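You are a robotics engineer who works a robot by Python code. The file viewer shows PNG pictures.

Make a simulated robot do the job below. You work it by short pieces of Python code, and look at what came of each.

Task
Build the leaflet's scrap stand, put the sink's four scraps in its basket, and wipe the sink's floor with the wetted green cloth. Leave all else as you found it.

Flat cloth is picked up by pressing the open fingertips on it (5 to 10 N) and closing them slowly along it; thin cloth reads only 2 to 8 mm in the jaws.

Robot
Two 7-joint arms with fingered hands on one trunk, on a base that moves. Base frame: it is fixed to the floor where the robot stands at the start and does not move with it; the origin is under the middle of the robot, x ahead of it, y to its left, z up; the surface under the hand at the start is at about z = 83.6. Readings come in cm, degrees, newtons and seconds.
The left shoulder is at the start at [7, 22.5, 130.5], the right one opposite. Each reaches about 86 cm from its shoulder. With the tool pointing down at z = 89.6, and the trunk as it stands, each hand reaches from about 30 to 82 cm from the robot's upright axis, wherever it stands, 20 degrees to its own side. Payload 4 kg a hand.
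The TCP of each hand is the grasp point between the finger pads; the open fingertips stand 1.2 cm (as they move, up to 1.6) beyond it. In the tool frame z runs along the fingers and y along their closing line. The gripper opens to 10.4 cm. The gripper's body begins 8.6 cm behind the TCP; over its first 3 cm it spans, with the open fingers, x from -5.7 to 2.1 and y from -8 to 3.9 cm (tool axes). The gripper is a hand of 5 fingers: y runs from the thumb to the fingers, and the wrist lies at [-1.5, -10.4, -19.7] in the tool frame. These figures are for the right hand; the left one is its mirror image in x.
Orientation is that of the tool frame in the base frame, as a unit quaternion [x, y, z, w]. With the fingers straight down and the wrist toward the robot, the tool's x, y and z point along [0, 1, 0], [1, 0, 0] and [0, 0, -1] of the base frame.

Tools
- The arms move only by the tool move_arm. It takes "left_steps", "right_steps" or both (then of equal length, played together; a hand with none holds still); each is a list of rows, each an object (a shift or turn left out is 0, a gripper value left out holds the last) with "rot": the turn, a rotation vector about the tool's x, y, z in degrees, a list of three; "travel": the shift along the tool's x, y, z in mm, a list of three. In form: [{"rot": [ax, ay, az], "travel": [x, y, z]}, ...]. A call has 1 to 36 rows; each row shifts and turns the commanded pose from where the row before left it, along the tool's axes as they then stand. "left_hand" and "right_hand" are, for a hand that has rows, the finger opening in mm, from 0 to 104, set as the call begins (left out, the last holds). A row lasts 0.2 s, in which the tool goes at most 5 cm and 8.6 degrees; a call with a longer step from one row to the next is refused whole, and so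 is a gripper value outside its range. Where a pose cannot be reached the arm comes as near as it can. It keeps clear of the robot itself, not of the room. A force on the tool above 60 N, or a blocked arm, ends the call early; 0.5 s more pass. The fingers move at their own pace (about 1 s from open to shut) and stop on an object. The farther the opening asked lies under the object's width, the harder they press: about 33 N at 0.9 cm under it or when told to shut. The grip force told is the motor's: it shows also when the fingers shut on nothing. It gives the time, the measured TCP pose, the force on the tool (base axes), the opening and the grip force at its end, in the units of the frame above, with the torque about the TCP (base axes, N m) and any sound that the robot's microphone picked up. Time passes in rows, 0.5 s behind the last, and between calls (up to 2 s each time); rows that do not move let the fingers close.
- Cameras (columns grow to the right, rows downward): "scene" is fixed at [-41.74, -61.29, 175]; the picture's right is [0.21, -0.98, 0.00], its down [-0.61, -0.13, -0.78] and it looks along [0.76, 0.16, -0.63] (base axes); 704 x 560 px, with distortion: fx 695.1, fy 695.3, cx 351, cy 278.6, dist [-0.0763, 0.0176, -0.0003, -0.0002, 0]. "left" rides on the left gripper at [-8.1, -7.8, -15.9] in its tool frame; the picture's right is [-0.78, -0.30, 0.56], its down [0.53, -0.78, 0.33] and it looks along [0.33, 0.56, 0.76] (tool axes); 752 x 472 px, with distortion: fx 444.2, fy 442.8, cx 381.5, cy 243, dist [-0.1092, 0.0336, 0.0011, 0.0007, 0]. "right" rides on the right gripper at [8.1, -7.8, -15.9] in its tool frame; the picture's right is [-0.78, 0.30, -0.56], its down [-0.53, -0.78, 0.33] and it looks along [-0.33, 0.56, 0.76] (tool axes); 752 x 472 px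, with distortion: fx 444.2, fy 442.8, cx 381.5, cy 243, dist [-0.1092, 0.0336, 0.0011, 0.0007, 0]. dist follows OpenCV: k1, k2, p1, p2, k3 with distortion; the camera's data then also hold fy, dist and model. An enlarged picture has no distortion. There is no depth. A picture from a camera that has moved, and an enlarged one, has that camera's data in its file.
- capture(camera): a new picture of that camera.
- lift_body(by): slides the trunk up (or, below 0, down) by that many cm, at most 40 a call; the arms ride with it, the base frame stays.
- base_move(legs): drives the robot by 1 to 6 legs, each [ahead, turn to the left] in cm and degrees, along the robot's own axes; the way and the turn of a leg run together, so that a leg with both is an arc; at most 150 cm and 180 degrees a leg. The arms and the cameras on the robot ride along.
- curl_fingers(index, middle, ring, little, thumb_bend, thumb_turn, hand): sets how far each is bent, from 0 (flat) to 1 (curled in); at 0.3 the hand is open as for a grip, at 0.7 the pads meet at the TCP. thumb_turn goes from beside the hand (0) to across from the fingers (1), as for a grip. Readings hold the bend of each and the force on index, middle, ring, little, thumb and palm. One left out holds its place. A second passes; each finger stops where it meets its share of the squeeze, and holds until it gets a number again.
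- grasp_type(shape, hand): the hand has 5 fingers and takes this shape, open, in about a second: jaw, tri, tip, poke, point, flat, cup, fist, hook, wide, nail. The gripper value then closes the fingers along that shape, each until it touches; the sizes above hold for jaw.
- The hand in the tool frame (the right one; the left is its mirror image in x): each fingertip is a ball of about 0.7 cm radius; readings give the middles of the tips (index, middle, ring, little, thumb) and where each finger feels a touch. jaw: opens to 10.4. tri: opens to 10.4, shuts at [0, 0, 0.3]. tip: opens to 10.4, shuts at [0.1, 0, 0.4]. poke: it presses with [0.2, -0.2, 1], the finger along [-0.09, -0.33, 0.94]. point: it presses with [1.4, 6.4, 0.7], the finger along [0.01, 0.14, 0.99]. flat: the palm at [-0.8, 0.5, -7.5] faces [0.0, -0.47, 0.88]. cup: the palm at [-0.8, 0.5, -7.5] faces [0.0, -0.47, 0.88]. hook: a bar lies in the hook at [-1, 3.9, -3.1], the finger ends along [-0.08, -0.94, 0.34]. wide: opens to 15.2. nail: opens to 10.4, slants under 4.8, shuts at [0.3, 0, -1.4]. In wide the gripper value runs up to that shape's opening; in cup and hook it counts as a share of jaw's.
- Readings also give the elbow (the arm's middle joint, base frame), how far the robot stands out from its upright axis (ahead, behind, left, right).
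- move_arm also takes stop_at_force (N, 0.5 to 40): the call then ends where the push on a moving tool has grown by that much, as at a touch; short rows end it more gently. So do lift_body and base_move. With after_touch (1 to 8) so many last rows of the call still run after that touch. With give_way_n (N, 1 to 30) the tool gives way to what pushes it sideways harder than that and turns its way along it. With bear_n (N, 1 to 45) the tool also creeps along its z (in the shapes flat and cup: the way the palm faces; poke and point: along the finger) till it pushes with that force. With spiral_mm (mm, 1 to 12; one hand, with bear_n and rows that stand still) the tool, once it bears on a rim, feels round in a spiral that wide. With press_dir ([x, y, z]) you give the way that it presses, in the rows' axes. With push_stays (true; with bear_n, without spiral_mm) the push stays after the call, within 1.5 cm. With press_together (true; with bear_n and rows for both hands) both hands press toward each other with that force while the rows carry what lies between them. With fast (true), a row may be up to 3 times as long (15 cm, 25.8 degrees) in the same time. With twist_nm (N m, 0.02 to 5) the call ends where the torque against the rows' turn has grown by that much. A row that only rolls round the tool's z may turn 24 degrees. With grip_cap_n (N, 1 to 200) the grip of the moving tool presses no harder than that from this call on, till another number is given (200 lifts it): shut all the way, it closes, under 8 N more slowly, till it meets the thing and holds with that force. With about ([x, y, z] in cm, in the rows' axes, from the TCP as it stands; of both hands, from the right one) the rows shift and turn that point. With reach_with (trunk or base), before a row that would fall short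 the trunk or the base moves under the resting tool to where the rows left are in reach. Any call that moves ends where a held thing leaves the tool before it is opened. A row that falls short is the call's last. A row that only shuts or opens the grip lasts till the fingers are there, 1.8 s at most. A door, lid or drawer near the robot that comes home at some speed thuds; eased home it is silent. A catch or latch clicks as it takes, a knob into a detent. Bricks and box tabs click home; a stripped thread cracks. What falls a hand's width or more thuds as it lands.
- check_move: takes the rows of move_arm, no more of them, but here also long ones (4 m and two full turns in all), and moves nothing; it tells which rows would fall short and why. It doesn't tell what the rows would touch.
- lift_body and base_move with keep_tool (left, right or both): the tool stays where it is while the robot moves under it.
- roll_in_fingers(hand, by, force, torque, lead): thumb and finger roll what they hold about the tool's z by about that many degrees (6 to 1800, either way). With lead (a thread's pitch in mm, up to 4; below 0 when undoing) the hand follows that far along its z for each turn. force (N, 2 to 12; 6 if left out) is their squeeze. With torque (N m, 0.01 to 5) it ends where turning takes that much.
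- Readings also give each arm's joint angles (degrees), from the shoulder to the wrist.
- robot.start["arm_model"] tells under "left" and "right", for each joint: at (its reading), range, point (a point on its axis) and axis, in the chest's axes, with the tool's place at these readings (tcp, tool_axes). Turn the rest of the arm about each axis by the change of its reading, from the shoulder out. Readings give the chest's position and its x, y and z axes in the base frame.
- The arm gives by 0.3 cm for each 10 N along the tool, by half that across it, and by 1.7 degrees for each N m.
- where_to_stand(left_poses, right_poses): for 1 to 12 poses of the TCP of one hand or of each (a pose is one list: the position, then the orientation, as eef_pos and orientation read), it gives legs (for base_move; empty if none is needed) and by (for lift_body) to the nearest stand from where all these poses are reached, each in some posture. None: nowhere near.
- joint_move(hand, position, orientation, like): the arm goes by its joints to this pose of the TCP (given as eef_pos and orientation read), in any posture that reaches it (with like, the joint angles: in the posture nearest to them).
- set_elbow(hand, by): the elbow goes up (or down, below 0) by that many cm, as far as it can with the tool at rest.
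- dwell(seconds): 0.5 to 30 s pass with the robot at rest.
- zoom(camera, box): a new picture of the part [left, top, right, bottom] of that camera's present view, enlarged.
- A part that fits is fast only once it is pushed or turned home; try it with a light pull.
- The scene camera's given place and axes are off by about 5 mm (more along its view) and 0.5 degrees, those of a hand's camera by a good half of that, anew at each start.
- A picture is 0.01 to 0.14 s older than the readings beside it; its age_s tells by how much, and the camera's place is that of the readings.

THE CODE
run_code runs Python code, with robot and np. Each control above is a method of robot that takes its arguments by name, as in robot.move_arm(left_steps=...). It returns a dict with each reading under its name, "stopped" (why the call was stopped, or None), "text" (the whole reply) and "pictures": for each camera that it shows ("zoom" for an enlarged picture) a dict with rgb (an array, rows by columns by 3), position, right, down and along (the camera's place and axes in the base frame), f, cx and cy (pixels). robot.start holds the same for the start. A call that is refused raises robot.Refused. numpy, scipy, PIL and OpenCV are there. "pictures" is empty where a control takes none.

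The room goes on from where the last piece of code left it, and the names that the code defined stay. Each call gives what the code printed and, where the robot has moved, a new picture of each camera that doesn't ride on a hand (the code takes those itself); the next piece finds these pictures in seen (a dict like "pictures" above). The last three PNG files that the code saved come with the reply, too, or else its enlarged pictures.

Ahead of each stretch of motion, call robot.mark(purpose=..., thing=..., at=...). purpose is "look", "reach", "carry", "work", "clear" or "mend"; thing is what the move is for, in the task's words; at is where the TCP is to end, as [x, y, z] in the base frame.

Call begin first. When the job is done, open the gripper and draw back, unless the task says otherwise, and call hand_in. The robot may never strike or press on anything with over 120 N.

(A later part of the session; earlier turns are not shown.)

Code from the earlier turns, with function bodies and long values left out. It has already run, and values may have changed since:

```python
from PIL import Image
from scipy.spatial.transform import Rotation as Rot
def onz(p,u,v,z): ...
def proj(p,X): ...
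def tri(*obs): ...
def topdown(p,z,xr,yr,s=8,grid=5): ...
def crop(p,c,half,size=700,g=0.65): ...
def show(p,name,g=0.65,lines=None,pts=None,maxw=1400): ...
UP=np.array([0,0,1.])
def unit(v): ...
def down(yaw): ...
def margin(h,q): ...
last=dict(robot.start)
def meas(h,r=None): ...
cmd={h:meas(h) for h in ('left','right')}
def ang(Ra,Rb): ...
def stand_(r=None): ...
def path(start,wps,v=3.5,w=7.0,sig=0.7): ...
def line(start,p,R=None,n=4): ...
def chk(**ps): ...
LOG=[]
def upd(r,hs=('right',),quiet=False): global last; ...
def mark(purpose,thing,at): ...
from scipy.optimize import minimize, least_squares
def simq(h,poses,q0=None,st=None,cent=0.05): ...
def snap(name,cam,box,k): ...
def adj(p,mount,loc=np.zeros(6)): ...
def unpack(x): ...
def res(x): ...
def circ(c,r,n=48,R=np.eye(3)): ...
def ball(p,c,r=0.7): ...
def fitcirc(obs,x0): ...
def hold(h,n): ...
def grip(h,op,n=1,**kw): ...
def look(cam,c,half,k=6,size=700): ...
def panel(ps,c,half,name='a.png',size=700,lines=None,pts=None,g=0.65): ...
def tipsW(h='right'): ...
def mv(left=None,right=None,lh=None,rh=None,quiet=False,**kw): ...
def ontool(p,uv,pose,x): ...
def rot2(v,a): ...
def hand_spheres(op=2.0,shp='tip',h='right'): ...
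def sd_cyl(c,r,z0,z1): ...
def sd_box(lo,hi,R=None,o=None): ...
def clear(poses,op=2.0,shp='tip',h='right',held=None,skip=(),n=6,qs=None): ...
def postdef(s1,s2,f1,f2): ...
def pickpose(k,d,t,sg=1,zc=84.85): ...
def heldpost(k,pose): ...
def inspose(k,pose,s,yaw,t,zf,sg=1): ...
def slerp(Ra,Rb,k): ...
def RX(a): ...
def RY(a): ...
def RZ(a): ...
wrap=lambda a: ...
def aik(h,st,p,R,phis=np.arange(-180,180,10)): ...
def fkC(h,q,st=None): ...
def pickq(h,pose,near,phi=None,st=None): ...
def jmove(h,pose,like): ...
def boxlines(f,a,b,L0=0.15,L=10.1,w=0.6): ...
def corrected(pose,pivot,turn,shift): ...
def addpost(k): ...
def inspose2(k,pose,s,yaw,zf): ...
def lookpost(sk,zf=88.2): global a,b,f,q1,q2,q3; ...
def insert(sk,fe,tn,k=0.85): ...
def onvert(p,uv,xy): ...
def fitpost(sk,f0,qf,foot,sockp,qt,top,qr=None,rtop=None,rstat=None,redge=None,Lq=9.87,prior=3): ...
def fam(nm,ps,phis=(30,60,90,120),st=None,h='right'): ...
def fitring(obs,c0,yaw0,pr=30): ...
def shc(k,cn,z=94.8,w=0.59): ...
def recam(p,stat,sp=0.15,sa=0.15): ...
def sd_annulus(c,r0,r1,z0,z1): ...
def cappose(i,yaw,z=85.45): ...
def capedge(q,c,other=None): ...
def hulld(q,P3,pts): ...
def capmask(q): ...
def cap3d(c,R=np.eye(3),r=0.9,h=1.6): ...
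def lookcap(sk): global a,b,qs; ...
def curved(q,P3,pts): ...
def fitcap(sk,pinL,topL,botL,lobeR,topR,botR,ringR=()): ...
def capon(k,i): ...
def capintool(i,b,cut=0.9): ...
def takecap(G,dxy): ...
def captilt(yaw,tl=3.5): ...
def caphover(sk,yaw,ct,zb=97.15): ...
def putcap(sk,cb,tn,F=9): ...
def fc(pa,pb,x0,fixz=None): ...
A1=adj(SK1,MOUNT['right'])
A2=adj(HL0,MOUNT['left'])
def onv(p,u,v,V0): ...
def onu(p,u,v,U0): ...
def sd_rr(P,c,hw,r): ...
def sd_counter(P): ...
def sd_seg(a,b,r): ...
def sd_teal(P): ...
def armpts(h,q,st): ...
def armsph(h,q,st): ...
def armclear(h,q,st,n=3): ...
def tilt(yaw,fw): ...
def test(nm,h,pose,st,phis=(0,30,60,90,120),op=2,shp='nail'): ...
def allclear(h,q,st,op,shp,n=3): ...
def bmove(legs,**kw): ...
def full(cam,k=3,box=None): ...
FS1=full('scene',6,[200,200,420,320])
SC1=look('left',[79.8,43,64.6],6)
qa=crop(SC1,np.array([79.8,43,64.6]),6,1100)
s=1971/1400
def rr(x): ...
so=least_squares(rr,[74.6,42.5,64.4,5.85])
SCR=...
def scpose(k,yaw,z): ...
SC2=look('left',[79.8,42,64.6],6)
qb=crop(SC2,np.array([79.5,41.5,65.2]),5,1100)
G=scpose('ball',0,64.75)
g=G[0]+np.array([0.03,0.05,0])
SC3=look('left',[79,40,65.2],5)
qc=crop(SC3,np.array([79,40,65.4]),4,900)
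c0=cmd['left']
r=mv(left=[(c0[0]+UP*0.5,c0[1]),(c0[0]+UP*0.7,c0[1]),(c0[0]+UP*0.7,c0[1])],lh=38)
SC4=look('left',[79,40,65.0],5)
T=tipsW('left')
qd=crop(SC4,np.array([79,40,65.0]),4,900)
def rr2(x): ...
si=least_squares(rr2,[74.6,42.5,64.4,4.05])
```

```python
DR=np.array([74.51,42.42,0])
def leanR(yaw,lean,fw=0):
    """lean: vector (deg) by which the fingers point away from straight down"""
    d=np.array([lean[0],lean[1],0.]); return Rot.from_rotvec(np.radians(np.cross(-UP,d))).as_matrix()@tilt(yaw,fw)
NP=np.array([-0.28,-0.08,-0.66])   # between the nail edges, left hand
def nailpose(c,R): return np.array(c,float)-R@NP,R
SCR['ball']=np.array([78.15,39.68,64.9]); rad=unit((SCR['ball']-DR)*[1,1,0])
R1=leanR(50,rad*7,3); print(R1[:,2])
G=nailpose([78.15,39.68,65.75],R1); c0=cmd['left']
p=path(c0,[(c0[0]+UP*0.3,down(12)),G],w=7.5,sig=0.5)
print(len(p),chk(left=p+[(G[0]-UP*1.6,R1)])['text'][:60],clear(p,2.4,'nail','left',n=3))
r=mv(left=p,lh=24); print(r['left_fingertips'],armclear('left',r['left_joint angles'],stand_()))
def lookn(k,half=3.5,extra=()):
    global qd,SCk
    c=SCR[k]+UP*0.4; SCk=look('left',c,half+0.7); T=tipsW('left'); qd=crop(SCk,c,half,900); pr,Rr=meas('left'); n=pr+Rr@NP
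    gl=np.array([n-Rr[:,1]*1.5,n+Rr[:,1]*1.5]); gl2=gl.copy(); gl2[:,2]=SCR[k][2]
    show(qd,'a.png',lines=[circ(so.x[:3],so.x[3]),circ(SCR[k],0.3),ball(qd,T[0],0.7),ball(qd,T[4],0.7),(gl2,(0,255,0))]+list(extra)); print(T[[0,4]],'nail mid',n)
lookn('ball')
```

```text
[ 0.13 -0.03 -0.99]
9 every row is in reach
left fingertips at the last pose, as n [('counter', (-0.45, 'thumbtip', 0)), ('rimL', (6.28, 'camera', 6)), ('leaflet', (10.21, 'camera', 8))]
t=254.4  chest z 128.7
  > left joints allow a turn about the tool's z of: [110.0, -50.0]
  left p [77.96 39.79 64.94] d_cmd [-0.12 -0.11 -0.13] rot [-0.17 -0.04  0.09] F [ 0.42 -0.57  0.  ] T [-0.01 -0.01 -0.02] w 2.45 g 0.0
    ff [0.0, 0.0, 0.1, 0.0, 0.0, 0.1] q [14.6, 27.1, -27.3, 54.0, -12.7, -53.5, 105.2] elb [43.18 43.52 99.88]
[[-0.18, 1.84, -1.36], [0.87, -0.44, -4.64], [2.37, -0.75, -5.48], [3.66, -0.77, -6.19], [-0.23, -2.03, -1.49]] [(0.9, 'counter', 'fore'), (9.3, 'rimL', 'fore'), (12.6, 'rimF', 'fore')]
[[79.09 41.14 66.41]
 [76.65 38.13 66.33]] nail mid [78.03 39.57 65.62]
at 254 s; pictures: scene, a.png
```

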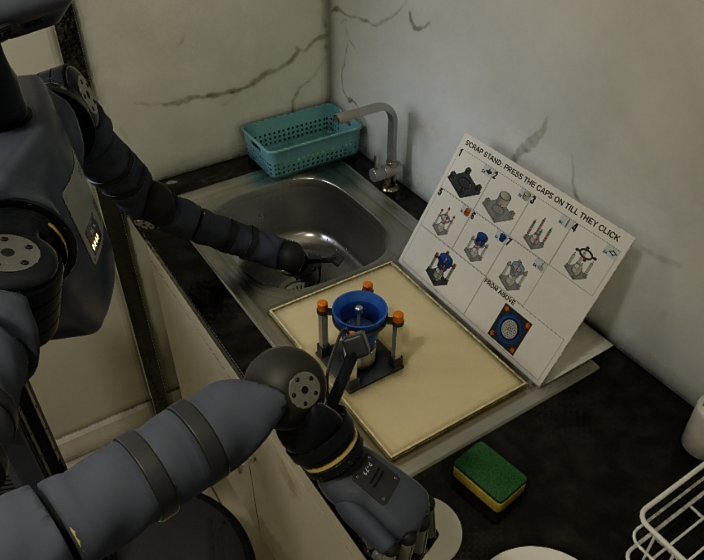

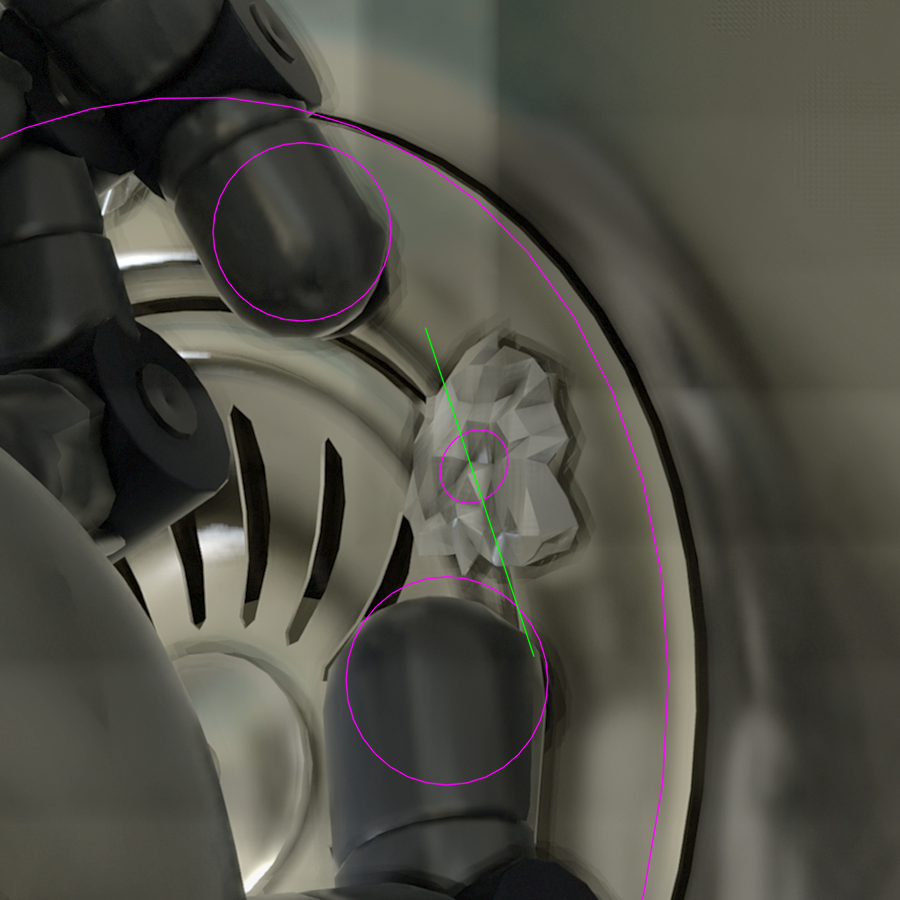

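```python
qe=qd; qd4=crop(SC4,np.array([79,40,65.0]),4,900)
OUT={'qa':[(293,920),(312,820),(355,705),(440,581),(530,502),(660,443),(760,425),(960,443),(1090,495)],'qb':[(355,622),(430,552),(530,492),(650,456),(850,463),(970,507),(1090,590)],'qd4':[(290,422),(380,389),(480,379),(620,401),(760,466),(890,592)],'qe':[(320,118),(430,158),(520,220),(600,320),(660,440),(695,580),(701,700),(683,880)]}
INN={'qa':[(462,1090),(458,980),(478,855),(540,735),(640,645),(740,606),(830,601),(960,630),(1090,710)],'qb':[(425,835),(470,770),(515,730),(720,651),(800,660),(880,688),(960,733)],'qd4':[(265,668),(330,618),(400,588),(455,580),(580,593),(650,622)],'qe':[(140,307),(215,303),(345,340),(390,368),(420,398)]}
Q={'qa':qa,'qb':qb,'qd4':qd4,'qe':qe}; names=list(Q)
def sh_(q,d): o=dict(q); o['position']=q['position']+d; return o
def rf(x):
    o=[]; Co=circ([x[0],x[1],x[2]],x[3],180); Ci=circ([x[0],x[1],x[4]],x[5],180); S1=x[6:9]
    for i,n in enumerate(names):
        q=sh_(Q[n],x[9+3*i:12+3*i]); o+=[curved(q,Co,OUT[n])/2.5,curved(q,Ci,INN[n])/2.5]
    o+=[(proj(sh_(qd4,x[15:18]),S1)[0]-(610,515))/5,(proj(sh_(qe,x[18:21]),S1)[0]-(578,545))/8]
    o+=[x[9:]/0.1,[(x[3]-5.84)/0.04]]
    return np.concatenate(o)
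sf=least_squares(rf,np.r_[74.5,42.4,64.8,5.83,64.1,4.1,77.8,38.8,64.7,np.zeros(12)]); C=np.sqrt(np.diag(np.linalg.inv(sf.jac.T@sf.jac)))
print(sf.x[:9],C[:9],sf.x[9:].reshape(4,3),np.sqrt(np.mean(sf.fun**2)))
qe2=sh_(qe,sf.x[18:21]); qd42=sh_(qd4,sf.x[15:18])
print('scrap centre',tri((qe2,493,455),(qd42,512,522)))
print('facet',tri((qe2,482,455),(qd42,515,550)))
for q_ in (qe2,): Image.fromarray(np.hstack([topdown(sh_(SCk,sf.x[18:21]),64.8,(75,82),(36,44),s=100,grid=1),topdown(sh_(SC4,sf.x[15:18]),64.8,(75,82),(36,44),s=100,grid=1)])).save('a.png')
q=np.array(last['left_joint angles']); print(armpts('left',q,stand_())); test('now','left',(cmd['left'][0]-UP*1.3,R1),stand_(),phis=(45,60,75,90))
```

```text
[74.56 42.52 64.51  5.88 63.85  4.15 78.   39.02 64.29] [0.06 0.09 0.15 0.03 0.14 0.03 0.09 0.13 0.25] [[ 0.07  0.04 -0.07]
 [-0.02 -0.05 -0.07]
 [-0.04 -0.09  0.07]
 [-0.01  0.1   0.07]] 0.6851822046179129
scrap centre (array([78.3 , 39.84, 64.62]), [0.04, 0.04])
facet (array([78.28, 40.19, 64.15]), [0.09, 0.09])
(array([ 29.58,  33.34, 128.71]), array([ 43.31,  43.28, 100.33]), array([67.56, 33.15, 83.76]))
now d 59.9 [('counter', (-1.73, 'thumbtip', 0)), ('rimL', (6.61, 'camera', 0))]
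    [ 45  15  23 -21  49 -18 -50 103  46] [(0.0, 'counter', 'fore'), (9.7, 'rimL', 'fore')]
    [ 60  18  29 -36  49  -9 -51 111  47] [(0.7, 'counter', 'fore'), (9.7, 'rimL', 'fore')]
    [ 75  23  33 -52  49  -1 -52 119  47] [(1.6, 'counter', 'fore'), (9.7, 'rimL', 'fore')]
    [ 90  29  36 -70  49   8 -51 127  45] [(2.5, 'counter', 'fore'), (9.7, 'rimL', 'fore')]
at 254 s; pictures: a.png
```

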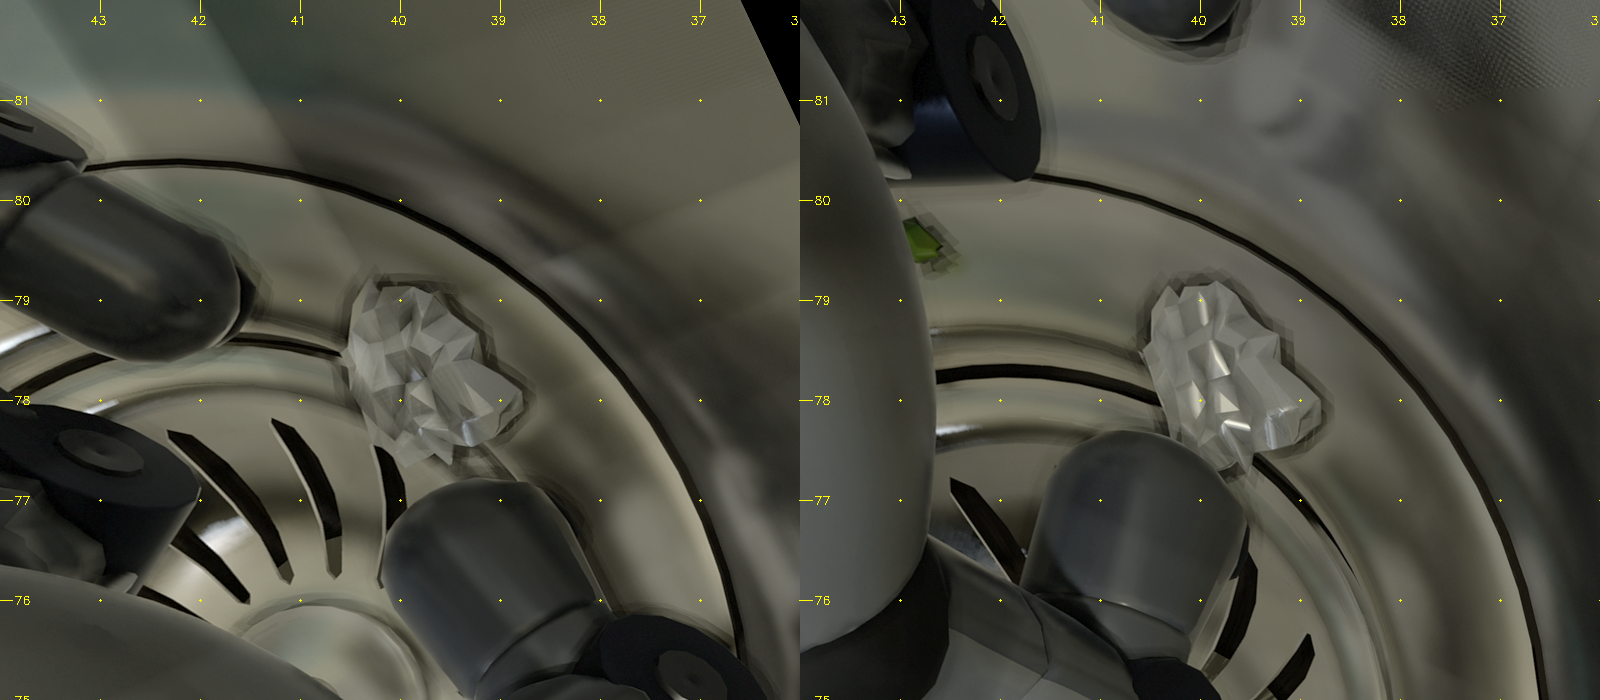

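```python
mark('reach','scrap 1 (foil ball)',cmd['left'][0]-UP*1.2)
r=robot.set_elbow(hand='left',by=5); upd(r,('left',))
SCR['ball']=np.array([78.27,39.8,64.7]); so.x[:]=[74.56,42.52,64.51,5.88]
G=nailpose([78.3,39.83,65.2],R1)
p=line(cmd['left'],G[0],R1,n=2); p+=line(p[-1],G[0]-UP*1.4,R1,n=7)
r=mv(left=p,stop_at_force=2.5); print(r['left_fingertips'],armclear('left',r['left_joint angles'],stand_()))
lookn('ball')
```

```text
t=255.7  chest z 128.7
  left p [78.02 39.78 64.98] d_cmd [-0.05 -0.12 -0.09] rot [-0.06 -0.03  0.1 ] F [-0.64 -0.49  0.4 ] T [-0.01 -0.01  0.01] w 2.45 g 0.0
    ff [0.0, 0.1, 0.1, 0.0, 0.0, 0.1] q [27.9, 37.7, -66.4, 54.1, 6.7, -54.5, 125.4] elb [ 48.7   46.35 104.97]
t=257.6 STOPPED: stopped in row 7 (left hand): the force on the tool changed by as much as was asked; the commanded pose now lies on the row's line, as far along as the tool got chest z 128.7
  > left_touch: [-, -, -, -, [0.24, -2.18, -0.8]]
  > left joints allow a turn about the tool's z of: [60.0, -40.0]
  > stopped in row 7 (left hand): the force on the tool changed by as much as was asked; the commanded pose now lies on the row's line, as far along as the tool got
  left p [78.2  39.97 63.86] d_cmd [-0.03 -0.08 -0.  ] rot [-0.17 -0.03  0.  ] F [-0.42  0.28  0.2 ] T [ 0.02  0.04 -0.03] w 2.45 g 0.1
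    ff [0.0, 0.1, 0.1, 0.1, 0.5, 0.0] q [28.1, 35.4, -66.1, 49.0, 6.2, -51.6, 124.9] elb [ 49.    45.17 104.36]
[[-0.18, 1.84, -1.36], [0.87, -0.44, -4.64], [2.37, -0.75, -5.48], [3.66, -0.77, -6.19], [-0.23, -2.03, -1.49]] [(2.4, 'counter', 'fore'), (9.5, 'rimL', 'fore'), (13.5, 'rimF', 'fore')]
[[79.33 41.32 65.33]
 [76.89 38.32 65.25]] nail mid [78.27 39.76 64.54]
at 258 s; pictures: scene, a.png
```

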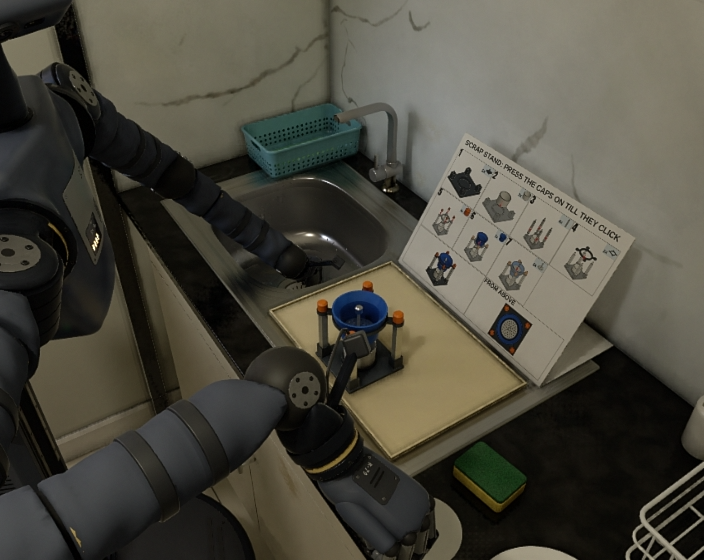

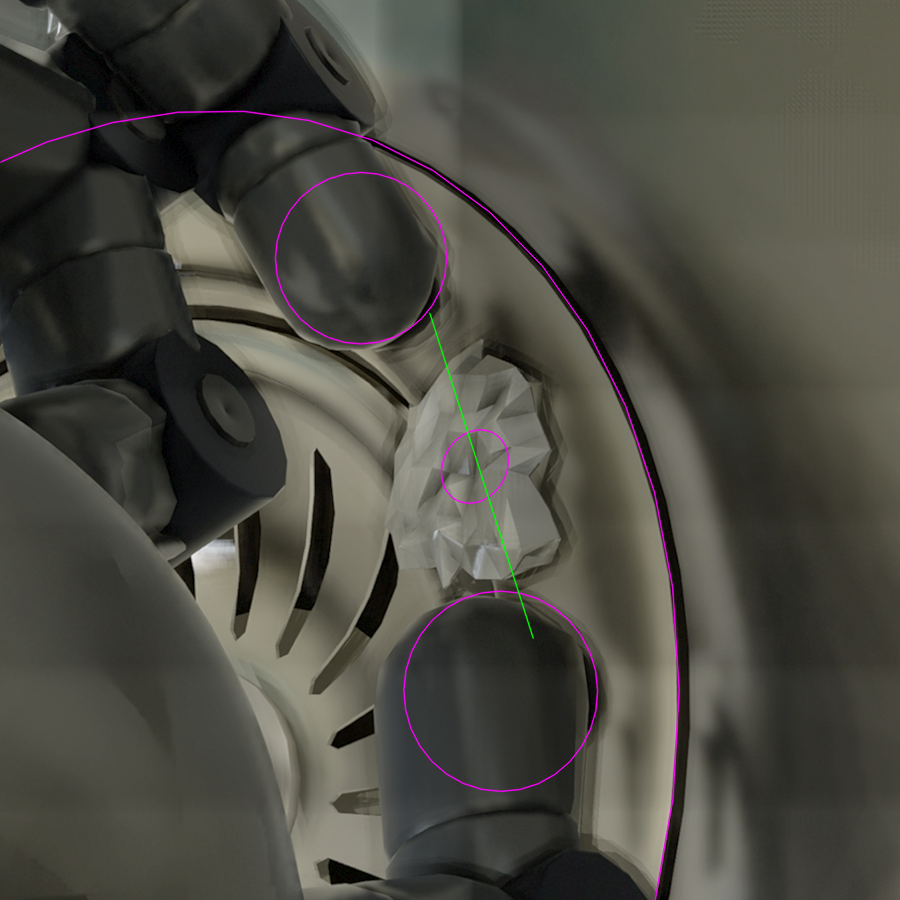

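```python
c0=cmd['left']; n0=c0[0]+c0[1]@NP; R2=leanR(50,rad*3,1)
G=nailpose(n0,R2)
r=mv(left=line(c0,*G,n=2)+[G]*2,bear_n=3); print(r['left_fingertips'])
r=mv(left=hold('left',4),lh=0,bear_n=3,grip_cap_n=5); print(r['left_fingertips'])
lookn('ball')
```

```text
t=258.9  chest z 128.6
  > left_mean force: [-0.05, 0.04, 2.74]
  > left_touch: [[-0.64, 1.55, -0.68], -, -, -, [-0.15, -2.06, -0.74]]
  > right_mean force: [-0.02, -0.09, 0.29]
  > left joints allow a turn about the tool's z of: [100.0, -30.0]
  left p [78.21 40.09 63.85] d_cmd [0. 0. 0.] rot [-0.08 -0.22 -0.08] F [-0.71 -0.28  2.8 ] T [ 0.02 -0.04 -0.01] w 2.39 g 0.1
    ff [2.7, 0.0, 0.0, 0.0, 0.6, 0.1] q [30.0, 34.3, -65.8, 46.2, 11.3, -52.0, 117.6] elb [ 49.73  44.17 104.71]
[[-0.29, 1.97, -1.44], [0.87, -0.44, -4.64], [2.37, -0.75, -5.48], [3.66, -0.77, -6.19], [-0.23, -2.03, -1.49]]
t=260.1  chest z 128.6
  > left_mean force: [0.6, 0.49, 3.24]
  > left_touch: [[-0.49, 1.02, -0.72], -, -, -, [-0.43, -0.95, -0.97]]
  > right_mean force: [0.18, 0.22, 0.23]
  > left joints allow a turn about the tool's z of: [90.0, -30.0]
  left p [78.21 40.04 63.87] d_cmd [0. 0. 0.] rot [-0.07 -0.22 -0.24] F [-0.    1.27  3.9 ] T [ 0.01 -0.04 -0.02] w 1.31 g 4.8
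    ff [8.1, 0.0, 0.0, 0.1, 5.1, 0.0] q [29.9, 34.3, -65.8, 46.3, 11.2, -52.1, 117.7] elb [ 49.73  44.17 104.71]
[[-0.32, 1.31, -1.34], [0.88, -0.43, -5.22], [2.5, -0.69, -6.05], [3.55, -0.8, -6.64], [-0.28, -1.49, -1.63]]
[[79.23 40.86 65.25]
 [77.37 38.76 65.48]] nail mid [78.34 39.81 64.54]
at 260 s; pictures: scene, a.png
```

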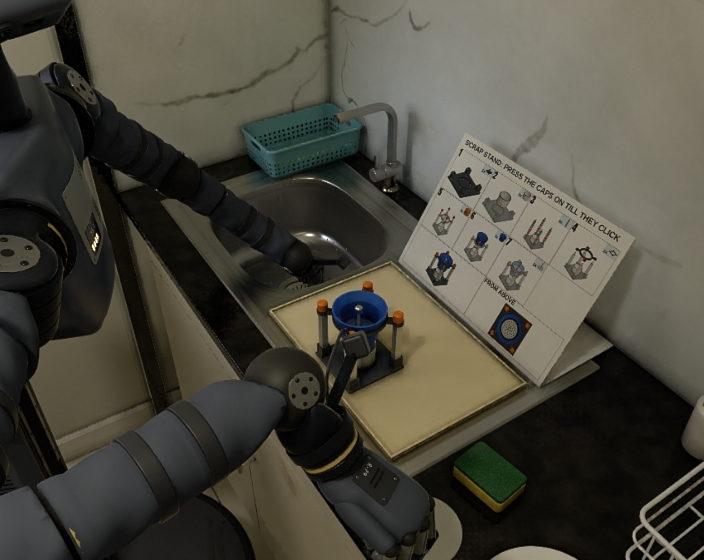

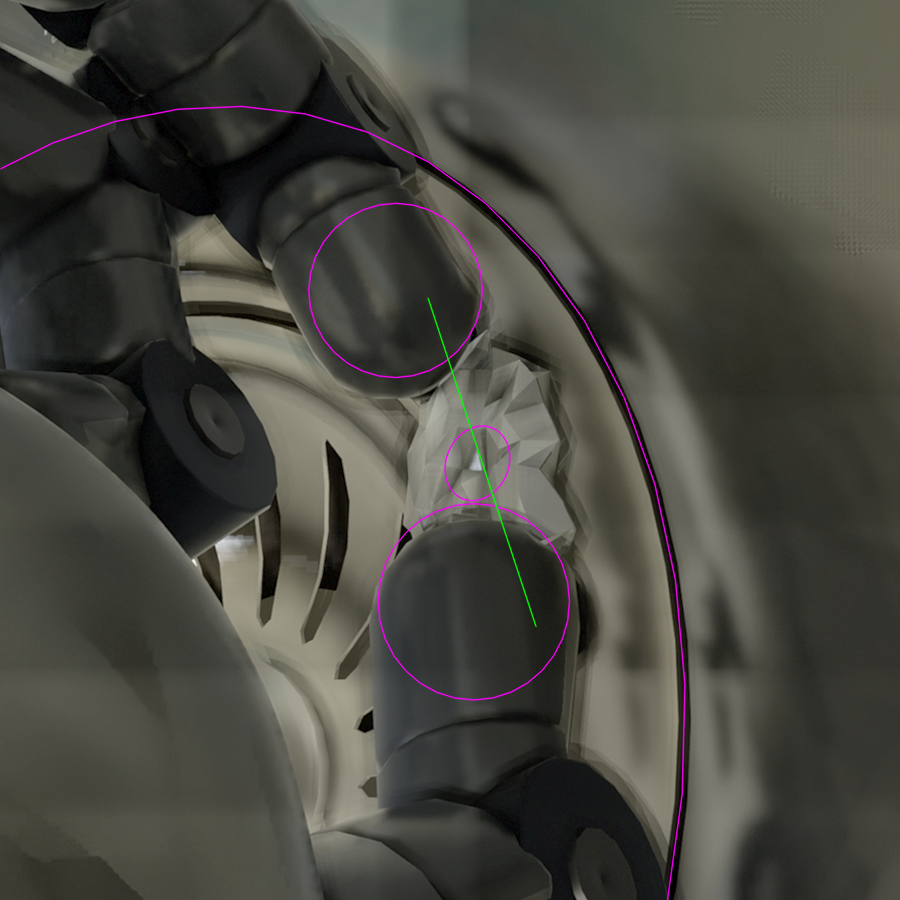

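```python
_hs=hand_spheres
def hand_spheres(op=2.0,shp='tip',h='right'):
    if shp!='nail' or op>5: return _hs(op,shp,h)
    N,C,Rr=_hs(op,'tip','right'); keep=[i for i,n in enumerate(N) if n not in('thumbtip','f0','f0tip') and not(n=='thumb' and C[i][2]>-4.6)]
    N=[N[i] for i in keep]; C=[C[i] for i in keep]; Rr=[Rr[i] for i in keep]; y=op/2+0.7
    segs=[('f0tip',(0.3,y,-1.4),(0.45,y+1.15,-2.3),0.72,0.9),('f0',(0.45,y+1.15,-2.3),(0.9,y+2.0,-4.6),0.9,1.0),('f0',(0.9,y+2,-4.6),(1.3,2.9,-7.9),1.0,1.05),('thumbtip',(0.25,-y,-1.45),(0.1,-y-1.7,-2.65),0.72,0.95),('thumb',(0.1,-y-1.7,-2.65),(0,-y-2.9,-5.2),0.95,1.15)]
    for nm,p,q,r0,r1 in segs:
        for t in np.linspace(0,1,6): N.append(nm); C.append(np.array(p)+(np.array(q)-np.array(p))*t); Rr.append(r0+(r1-r0)*t)
    C=np.array(C)
    if h=='left': C[:,0]*=-1
    return N,C,np.array(Rr)
# calibrate the elbow's drift on the last turn
qs_=simq('left',path((np.array([79.1,39.92,64.9]),down(0)),[nailpose([78.15,39.68,65.75],R1)],w=7.5,sig=0.5),q0=np.array([20.4,41.4,-49.8,51.7,17.7,-21.3,58.8]),cent=0.0); print(qs_[-1])
qs_=simq('left',path((np.array([79.1,39.92,64.9]),down(0)),[nailpose([78.15,39.68,65.75],R1)],w=7.5,sig=0.5),q0=np.array([20.4,41.4,-49.8,51.7,17.7,-21.3,58.8]),cent=0.02); print(qs_[-1])
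def droppose(yaw,side,z=96.9,r=2.05):
    R=down(yaw); return nailpose(np.array([62.92,-1.03,z])+R[:,0]*r*side,R)
def carry(D):
    c0=cmd['left']; Rm=slerp(c0[1],D[1],0.45)
    return path((c0[0],c0[1]),[(c0[0]+np.array([-0.5,-0.3,9]),c0[1]),(np.array([74,33,89]),Rm),(np.array([67,14,100.3]),D[1]),(D[0]+UP*3.3,D[1]),D],v=3.8,sig=0.8)
def report(p,op,shp='nail',h='left',q0=None,skip=()):
    t=chk(**{h:p[:36]})['text']; print(len(p),t.split('fingertips')[0][:300]); print(clear(p,op,shp,h,n=4,skip=skip)); qs_=simq(h,p,q0=q0,cent=0.01); st=stand_()
    print(min(armclear(h,q[:7],st,1)[0]+(i,) for i,q in enumerate(qs_)),'err',qs_[:,7].max().round(2),'margin',min(margin(h,q[:7]) for q in qs_).round(0),np.round(qs_[-1]),'elbow',armpts(h,qs_[-1],st)[1]); return t.startswith('every')
D=droppose(0,1); p=carry(D); report(p[1:],1.3); print(clear([D],2.6,'nail','left'))
for x in p: print(x[0],end=' ')
```

```text
[ 14.43  26.17 -24.58  53.56 -14.01 -53.16 103.27   0.  ]
[ 13.3   23.55 -18.32  53.55 -17.53 -52.35  99.66   0.  ]
20 every row is in reach
left 
[('basket', (0.94, 'thumbtip', 19)), ('knob', (1.1, 'thumbtip', 19)), ('pinFL', (1.76, 'thumbtip', 19)), ('ringtop', (1.79, 'f0tip', 19))]
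(4.8, 'counter', 'fore', 0) err 0.0 margin 5.0 [  52.   20.  -72.  109.   18. -107.   90.    0.] elbow [ 56.44  32.96 109.59]
[('basket', (0.61, 'f0tip', 0)), ('knob', (1.48, 'thumbtip', 0)), ('pinFL', (1.53, 'thumbtip', 0)), ('ringtop', (1.58, 'f0tip', 0)), ('pinBL', (1.7, 'f0tip', 0)), ('lobeBL', (2.56, 'f0tip', 0))]
[78.19 40.03 64.26] [78.1  39.97 65.93] [77.9  39.82 69.09] [77.54 39.34 72.68] [76.92 38.3  76.18] [76.17 36.93 79.58] [75.39 35.51 82.97] [74.58 33.98 86.25] [73.67 31.95 89.06] [72.61 29.2  91.2 ] [71.48 26.16 93.07] [70.35 23.08 94.9 ] [69.21 20.01 96.72] [68.08 16.91 98.46] [66.95 13.68 99.68] [ 65.82  10.23 100.  ] [64.7   6.71 99.82] [63.71  3.57 99.24] [63.15  1.78 97.83] [63.01  1.34 96.59] [63.    1.3  96.24]
at 260 s; pictures: scene
```

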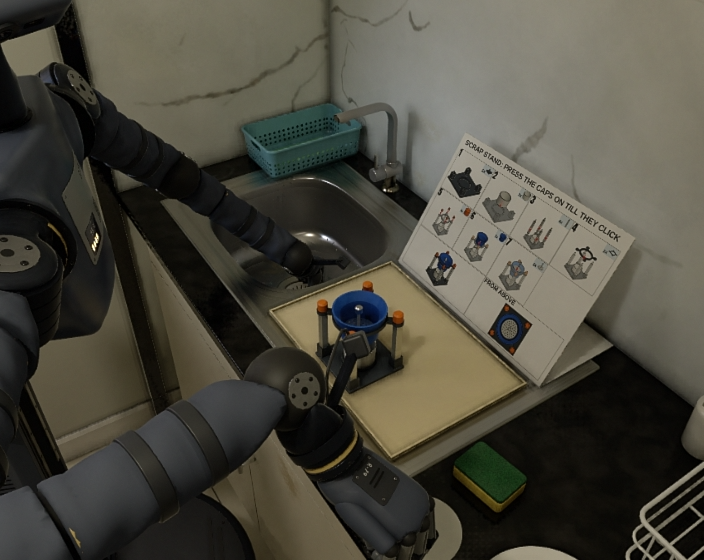

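```python
D=droppose(-25,1)
mark('carry','scrap 1 (foil ball)',D[0])
c0=cmd['left']; r=mv(left=line(c0,c0[0]+UP*2.4,n=3)); print(r['left_fingertips'])
def lookhand(half=3.5,name='a.png',g=0.65):
    pr,Rr=meas('left'); c=pr+Rr@NP; a=look('left',c,half+0.5); q=crop(a,c,half,800); return show(q,name,g=g)
lookhand()
def carry(D):
    c0=cmd['left']; Rm=slerp(c0[1],D[1],0.5)
    return path(c0,[(np.array([c0[0][0]-0.5,c0[0][1]-0.3,72]),slerp(c0[1],D[1],0.08)),(np.array([74,33,89]),Rm),(np.array([67,14,100.6]),D[1]),(D[0]+UP*3.8,D[1]),D],v=3.8,sig=0.8)
p=carry(D); report(p,1.3); print(clear([D],2.6,'nail','left'))
```

```text
t=261.2  chest z 128.7
  > left_touch: [[-0.58, 0.74, -0.83], -, -, -, [-0.46, -0.98, -0.9]]
  > left joints allow a turn about the tool's z of: [110.0, -40.0]
  left p [78.11 40.2  65.9 ] d_cmd [-0.1   0.16 -0.37] rot [ 0.03 -0.1  -0.16] F [-0.28 -0.28  0.9 ] T [0.   0.   0.01] w 1.29 g 2.9
    ff [3.1, 0.0, 0.0, 0.1, 3.6, 0.0] q [29.2, 38.3, -64.8, 54.5, 12.1, -56.5, 117.2] elb [ 49.31  46.11 105.64]
[[-0.36, 1.34, -1.48], [0.93, -0.32, -5.41], [2.46, -0.58, -6.09], [3.7, -0.71, -6.68], [-0.19, -1.45, -1.56]]
20 every row is in reach
left 
[('basket', (0.92, 'f0tip', 19)), ('knob', (1.1, 'thumbtip', 19)), ('pinBL', (1.59, 'f3', 19)), ('ringtop', (1.78, 'f0tip', 19))]
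(5.3, 'counter', 'fore', 0) err 0.0 margin 19.0 [ 52.  27. -70. 112.  24. -89.  68.   0.] elbow [ 57.02  37.36 110.58]
[('basket', (0.6, 'f0tip', 0)), ('pinFL', (1.45, 'thumbtip', 0)), ('knob', (1.48, 'thumbtip', 0)), ('ringtop', (1.57, 'f0tip', 0)), ('pinBL', (1.59, 'f3', 0)), ('lobeFL', (2.68, 'thumbtip', 0))]
at 261 s; pictures: scene, a.png
```

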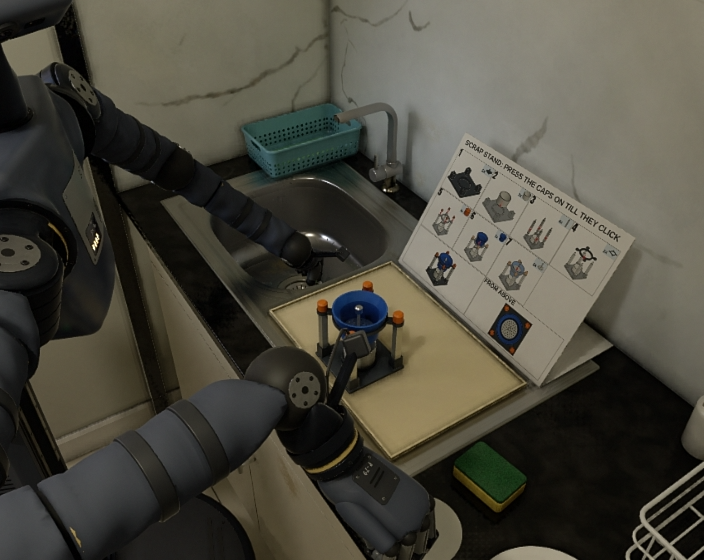

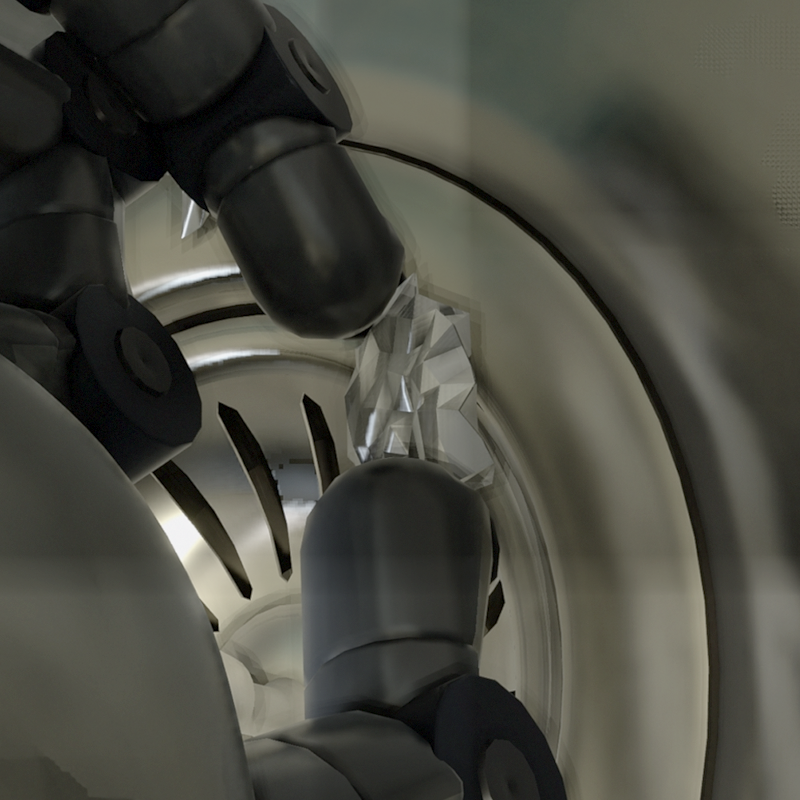

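```python
cmd['left']=(cmd['left'][0]+0.8*(meas('left')[0]-cmd['left'][0]),cmd['left'][1])
D=droppose(-25,1,z=97.1); p=carry(D)
r=mv(left=p); print(r['left_fingertips'])
def lookb(name='a.png'):
    c=np.array([62.92,-1.03,95.5]); a=look('left',c,6); q=crop(a,c,6,800); s_=look('scene',c,7); q2=crop(s_,c,7,800)
    Image.fromarray(np.hstack([show(q,None,g=0.5,lines=[circ([62.92,-1.03,96.92],4.68)]),show(q2,None,g=0.55)])).save(name)
lookb()
```

```text
t=265.6  chest z 128.7
  > left_touch: [[-0.48, 0.82, -0.7], -, -, -, [-0.47, -1.01, -0.91]]
  > left joints allow a turn about the tool's z of: [230.0, -100.0]
  left p [64.18  0.81 96.59] d_cmd [ 0.21 -0.23  0.15] rot [ 0.    0.   -0.08] F [ 0.21 -0.64 -0.1 ] T [-0.02 -0.01  0.  ] w 1.24 g 3.0
    ff [2.7, 0.1, 0.0, 0.0, 2.5, 0.0] q [55.2, 27.6, -73.4, 111.7, 26.0, -87.7, 70.6] elb [ 57.86  37.29 111.99]
[[-0.32, 1.16, -1.34], [0.93, -0.32, -5.41], [2.5, -0.43, -6.15], [3.69, -0.67, -6.71], [-0.27, -1.53, -1.59]]
at 266 s; pictures: scene, a.png
```

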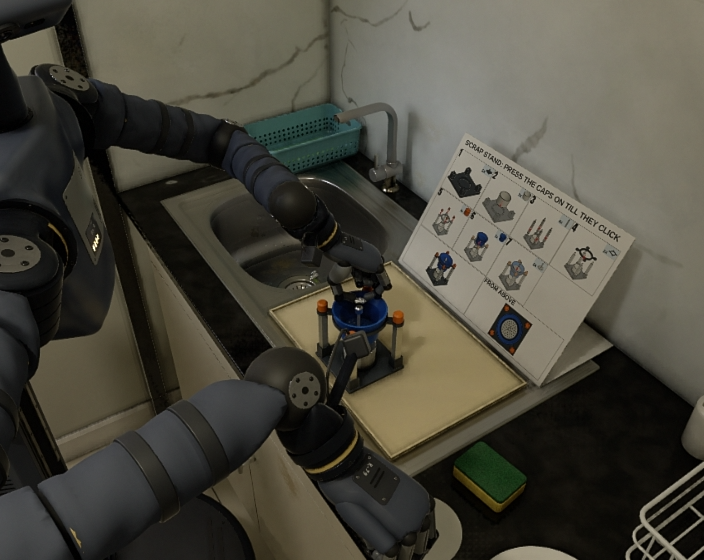

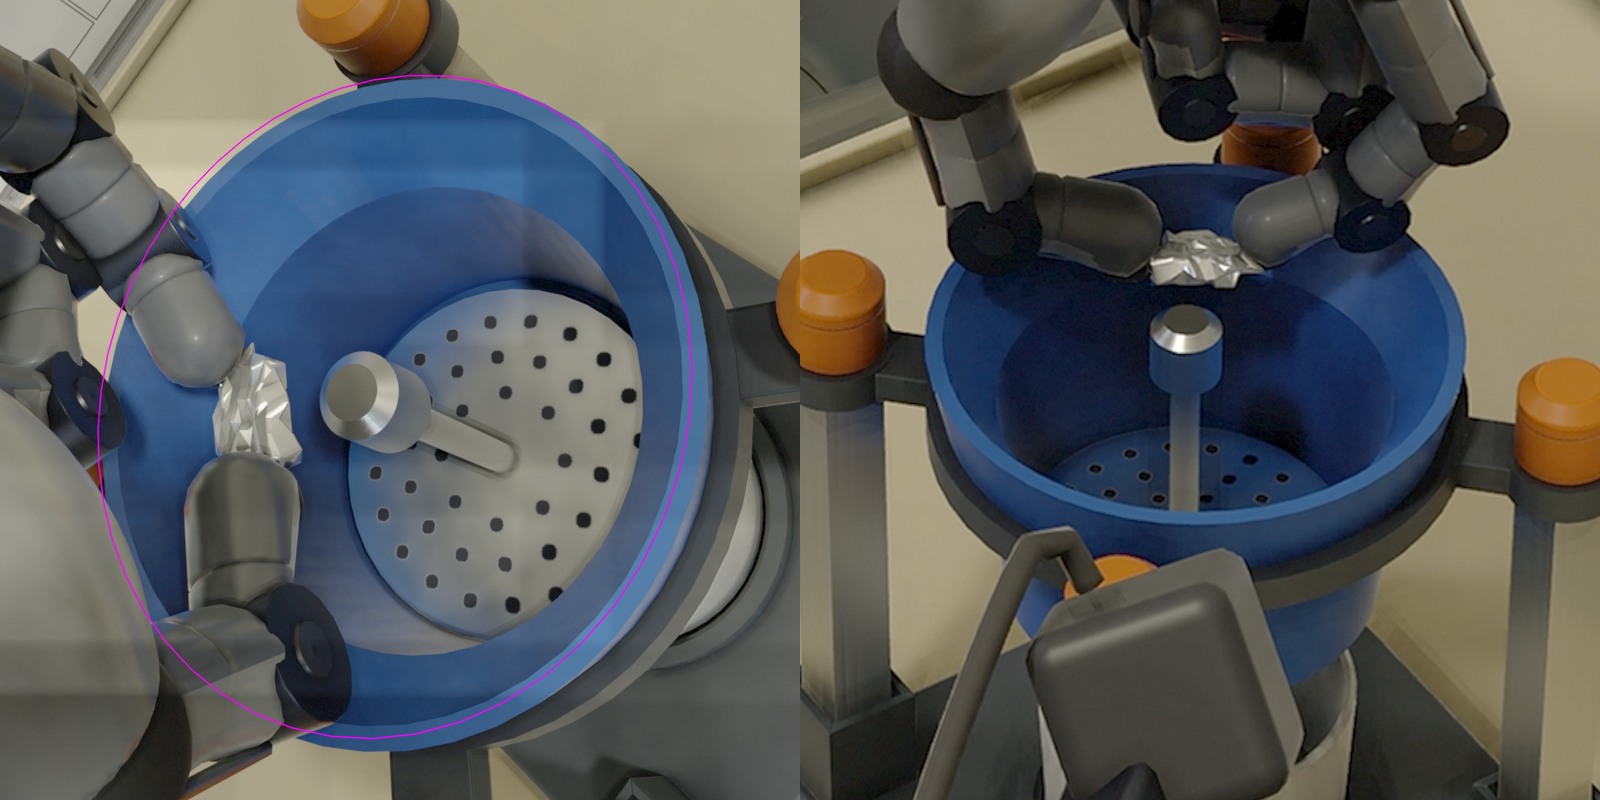

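```python
mark('clear','scrap 1 (foil ball)',cmd['left'][0])
r=grip('left',30,n=2); lookb()
for c_,l in LOG[-12:]:
    if l.get('left_touch') and l['left_eef_pos'][2]<65:
        pr,Rr=meas('left',l)
        for t in l['left_touch']:
            if t is not None: P=pr+Rr@np.array(t); print(l['time_s'],P,'r %.2f'%np.hypot(*(P-DR)[:2]))
Image.fromarray(np.hstack([topdown(sh_(SC1,sf.x[9:12]),64.7,(76,84),(41,49),s=110,grid=1),topdown(adj(FS1,np.zeros(6)),64.7,(76,84),(41,49),s=110,grid=1)])).save('b.png')
```

```text
t=267.0  chest z 128.7
  > left_mean force: [-0.04, 0.1, 0.14]
  > right_mean force: [0.27, -0.11, 0.11]
  > left joints allow a turn about the tool's z of: [230.0, -100.0]
  left p [64.21  0.85 96.61] d_cmd [ 0.23 -0.2   0.17] rot [ 0.    0.   -0.08] F [ 0.49 -0.07 -0.3 ] T [ 0.01 -0.02 -0.06] w 2.92 g 0.2
    ff [0.1, 0.1, 0.1, 0.1, 0.0, 0.0] q [55.3, 27.6, -73.4, 111.7, 26.0, -87.8, 70.6] elb [ 57.78  36.93 112.22]
257.6 [76.52 38.48 64.5 ] r 4.43
258.9 [79.66 40.87 64.6 ] r 5.38
258.9 [76.96 38.43 64.55] r 4.69
260.1 [79.2  40.52 64.64] r 5.06
260.1 [77.87 39.06 64.84] r 4.75
at 267 s; pictures: scene, a.png, b.png
```

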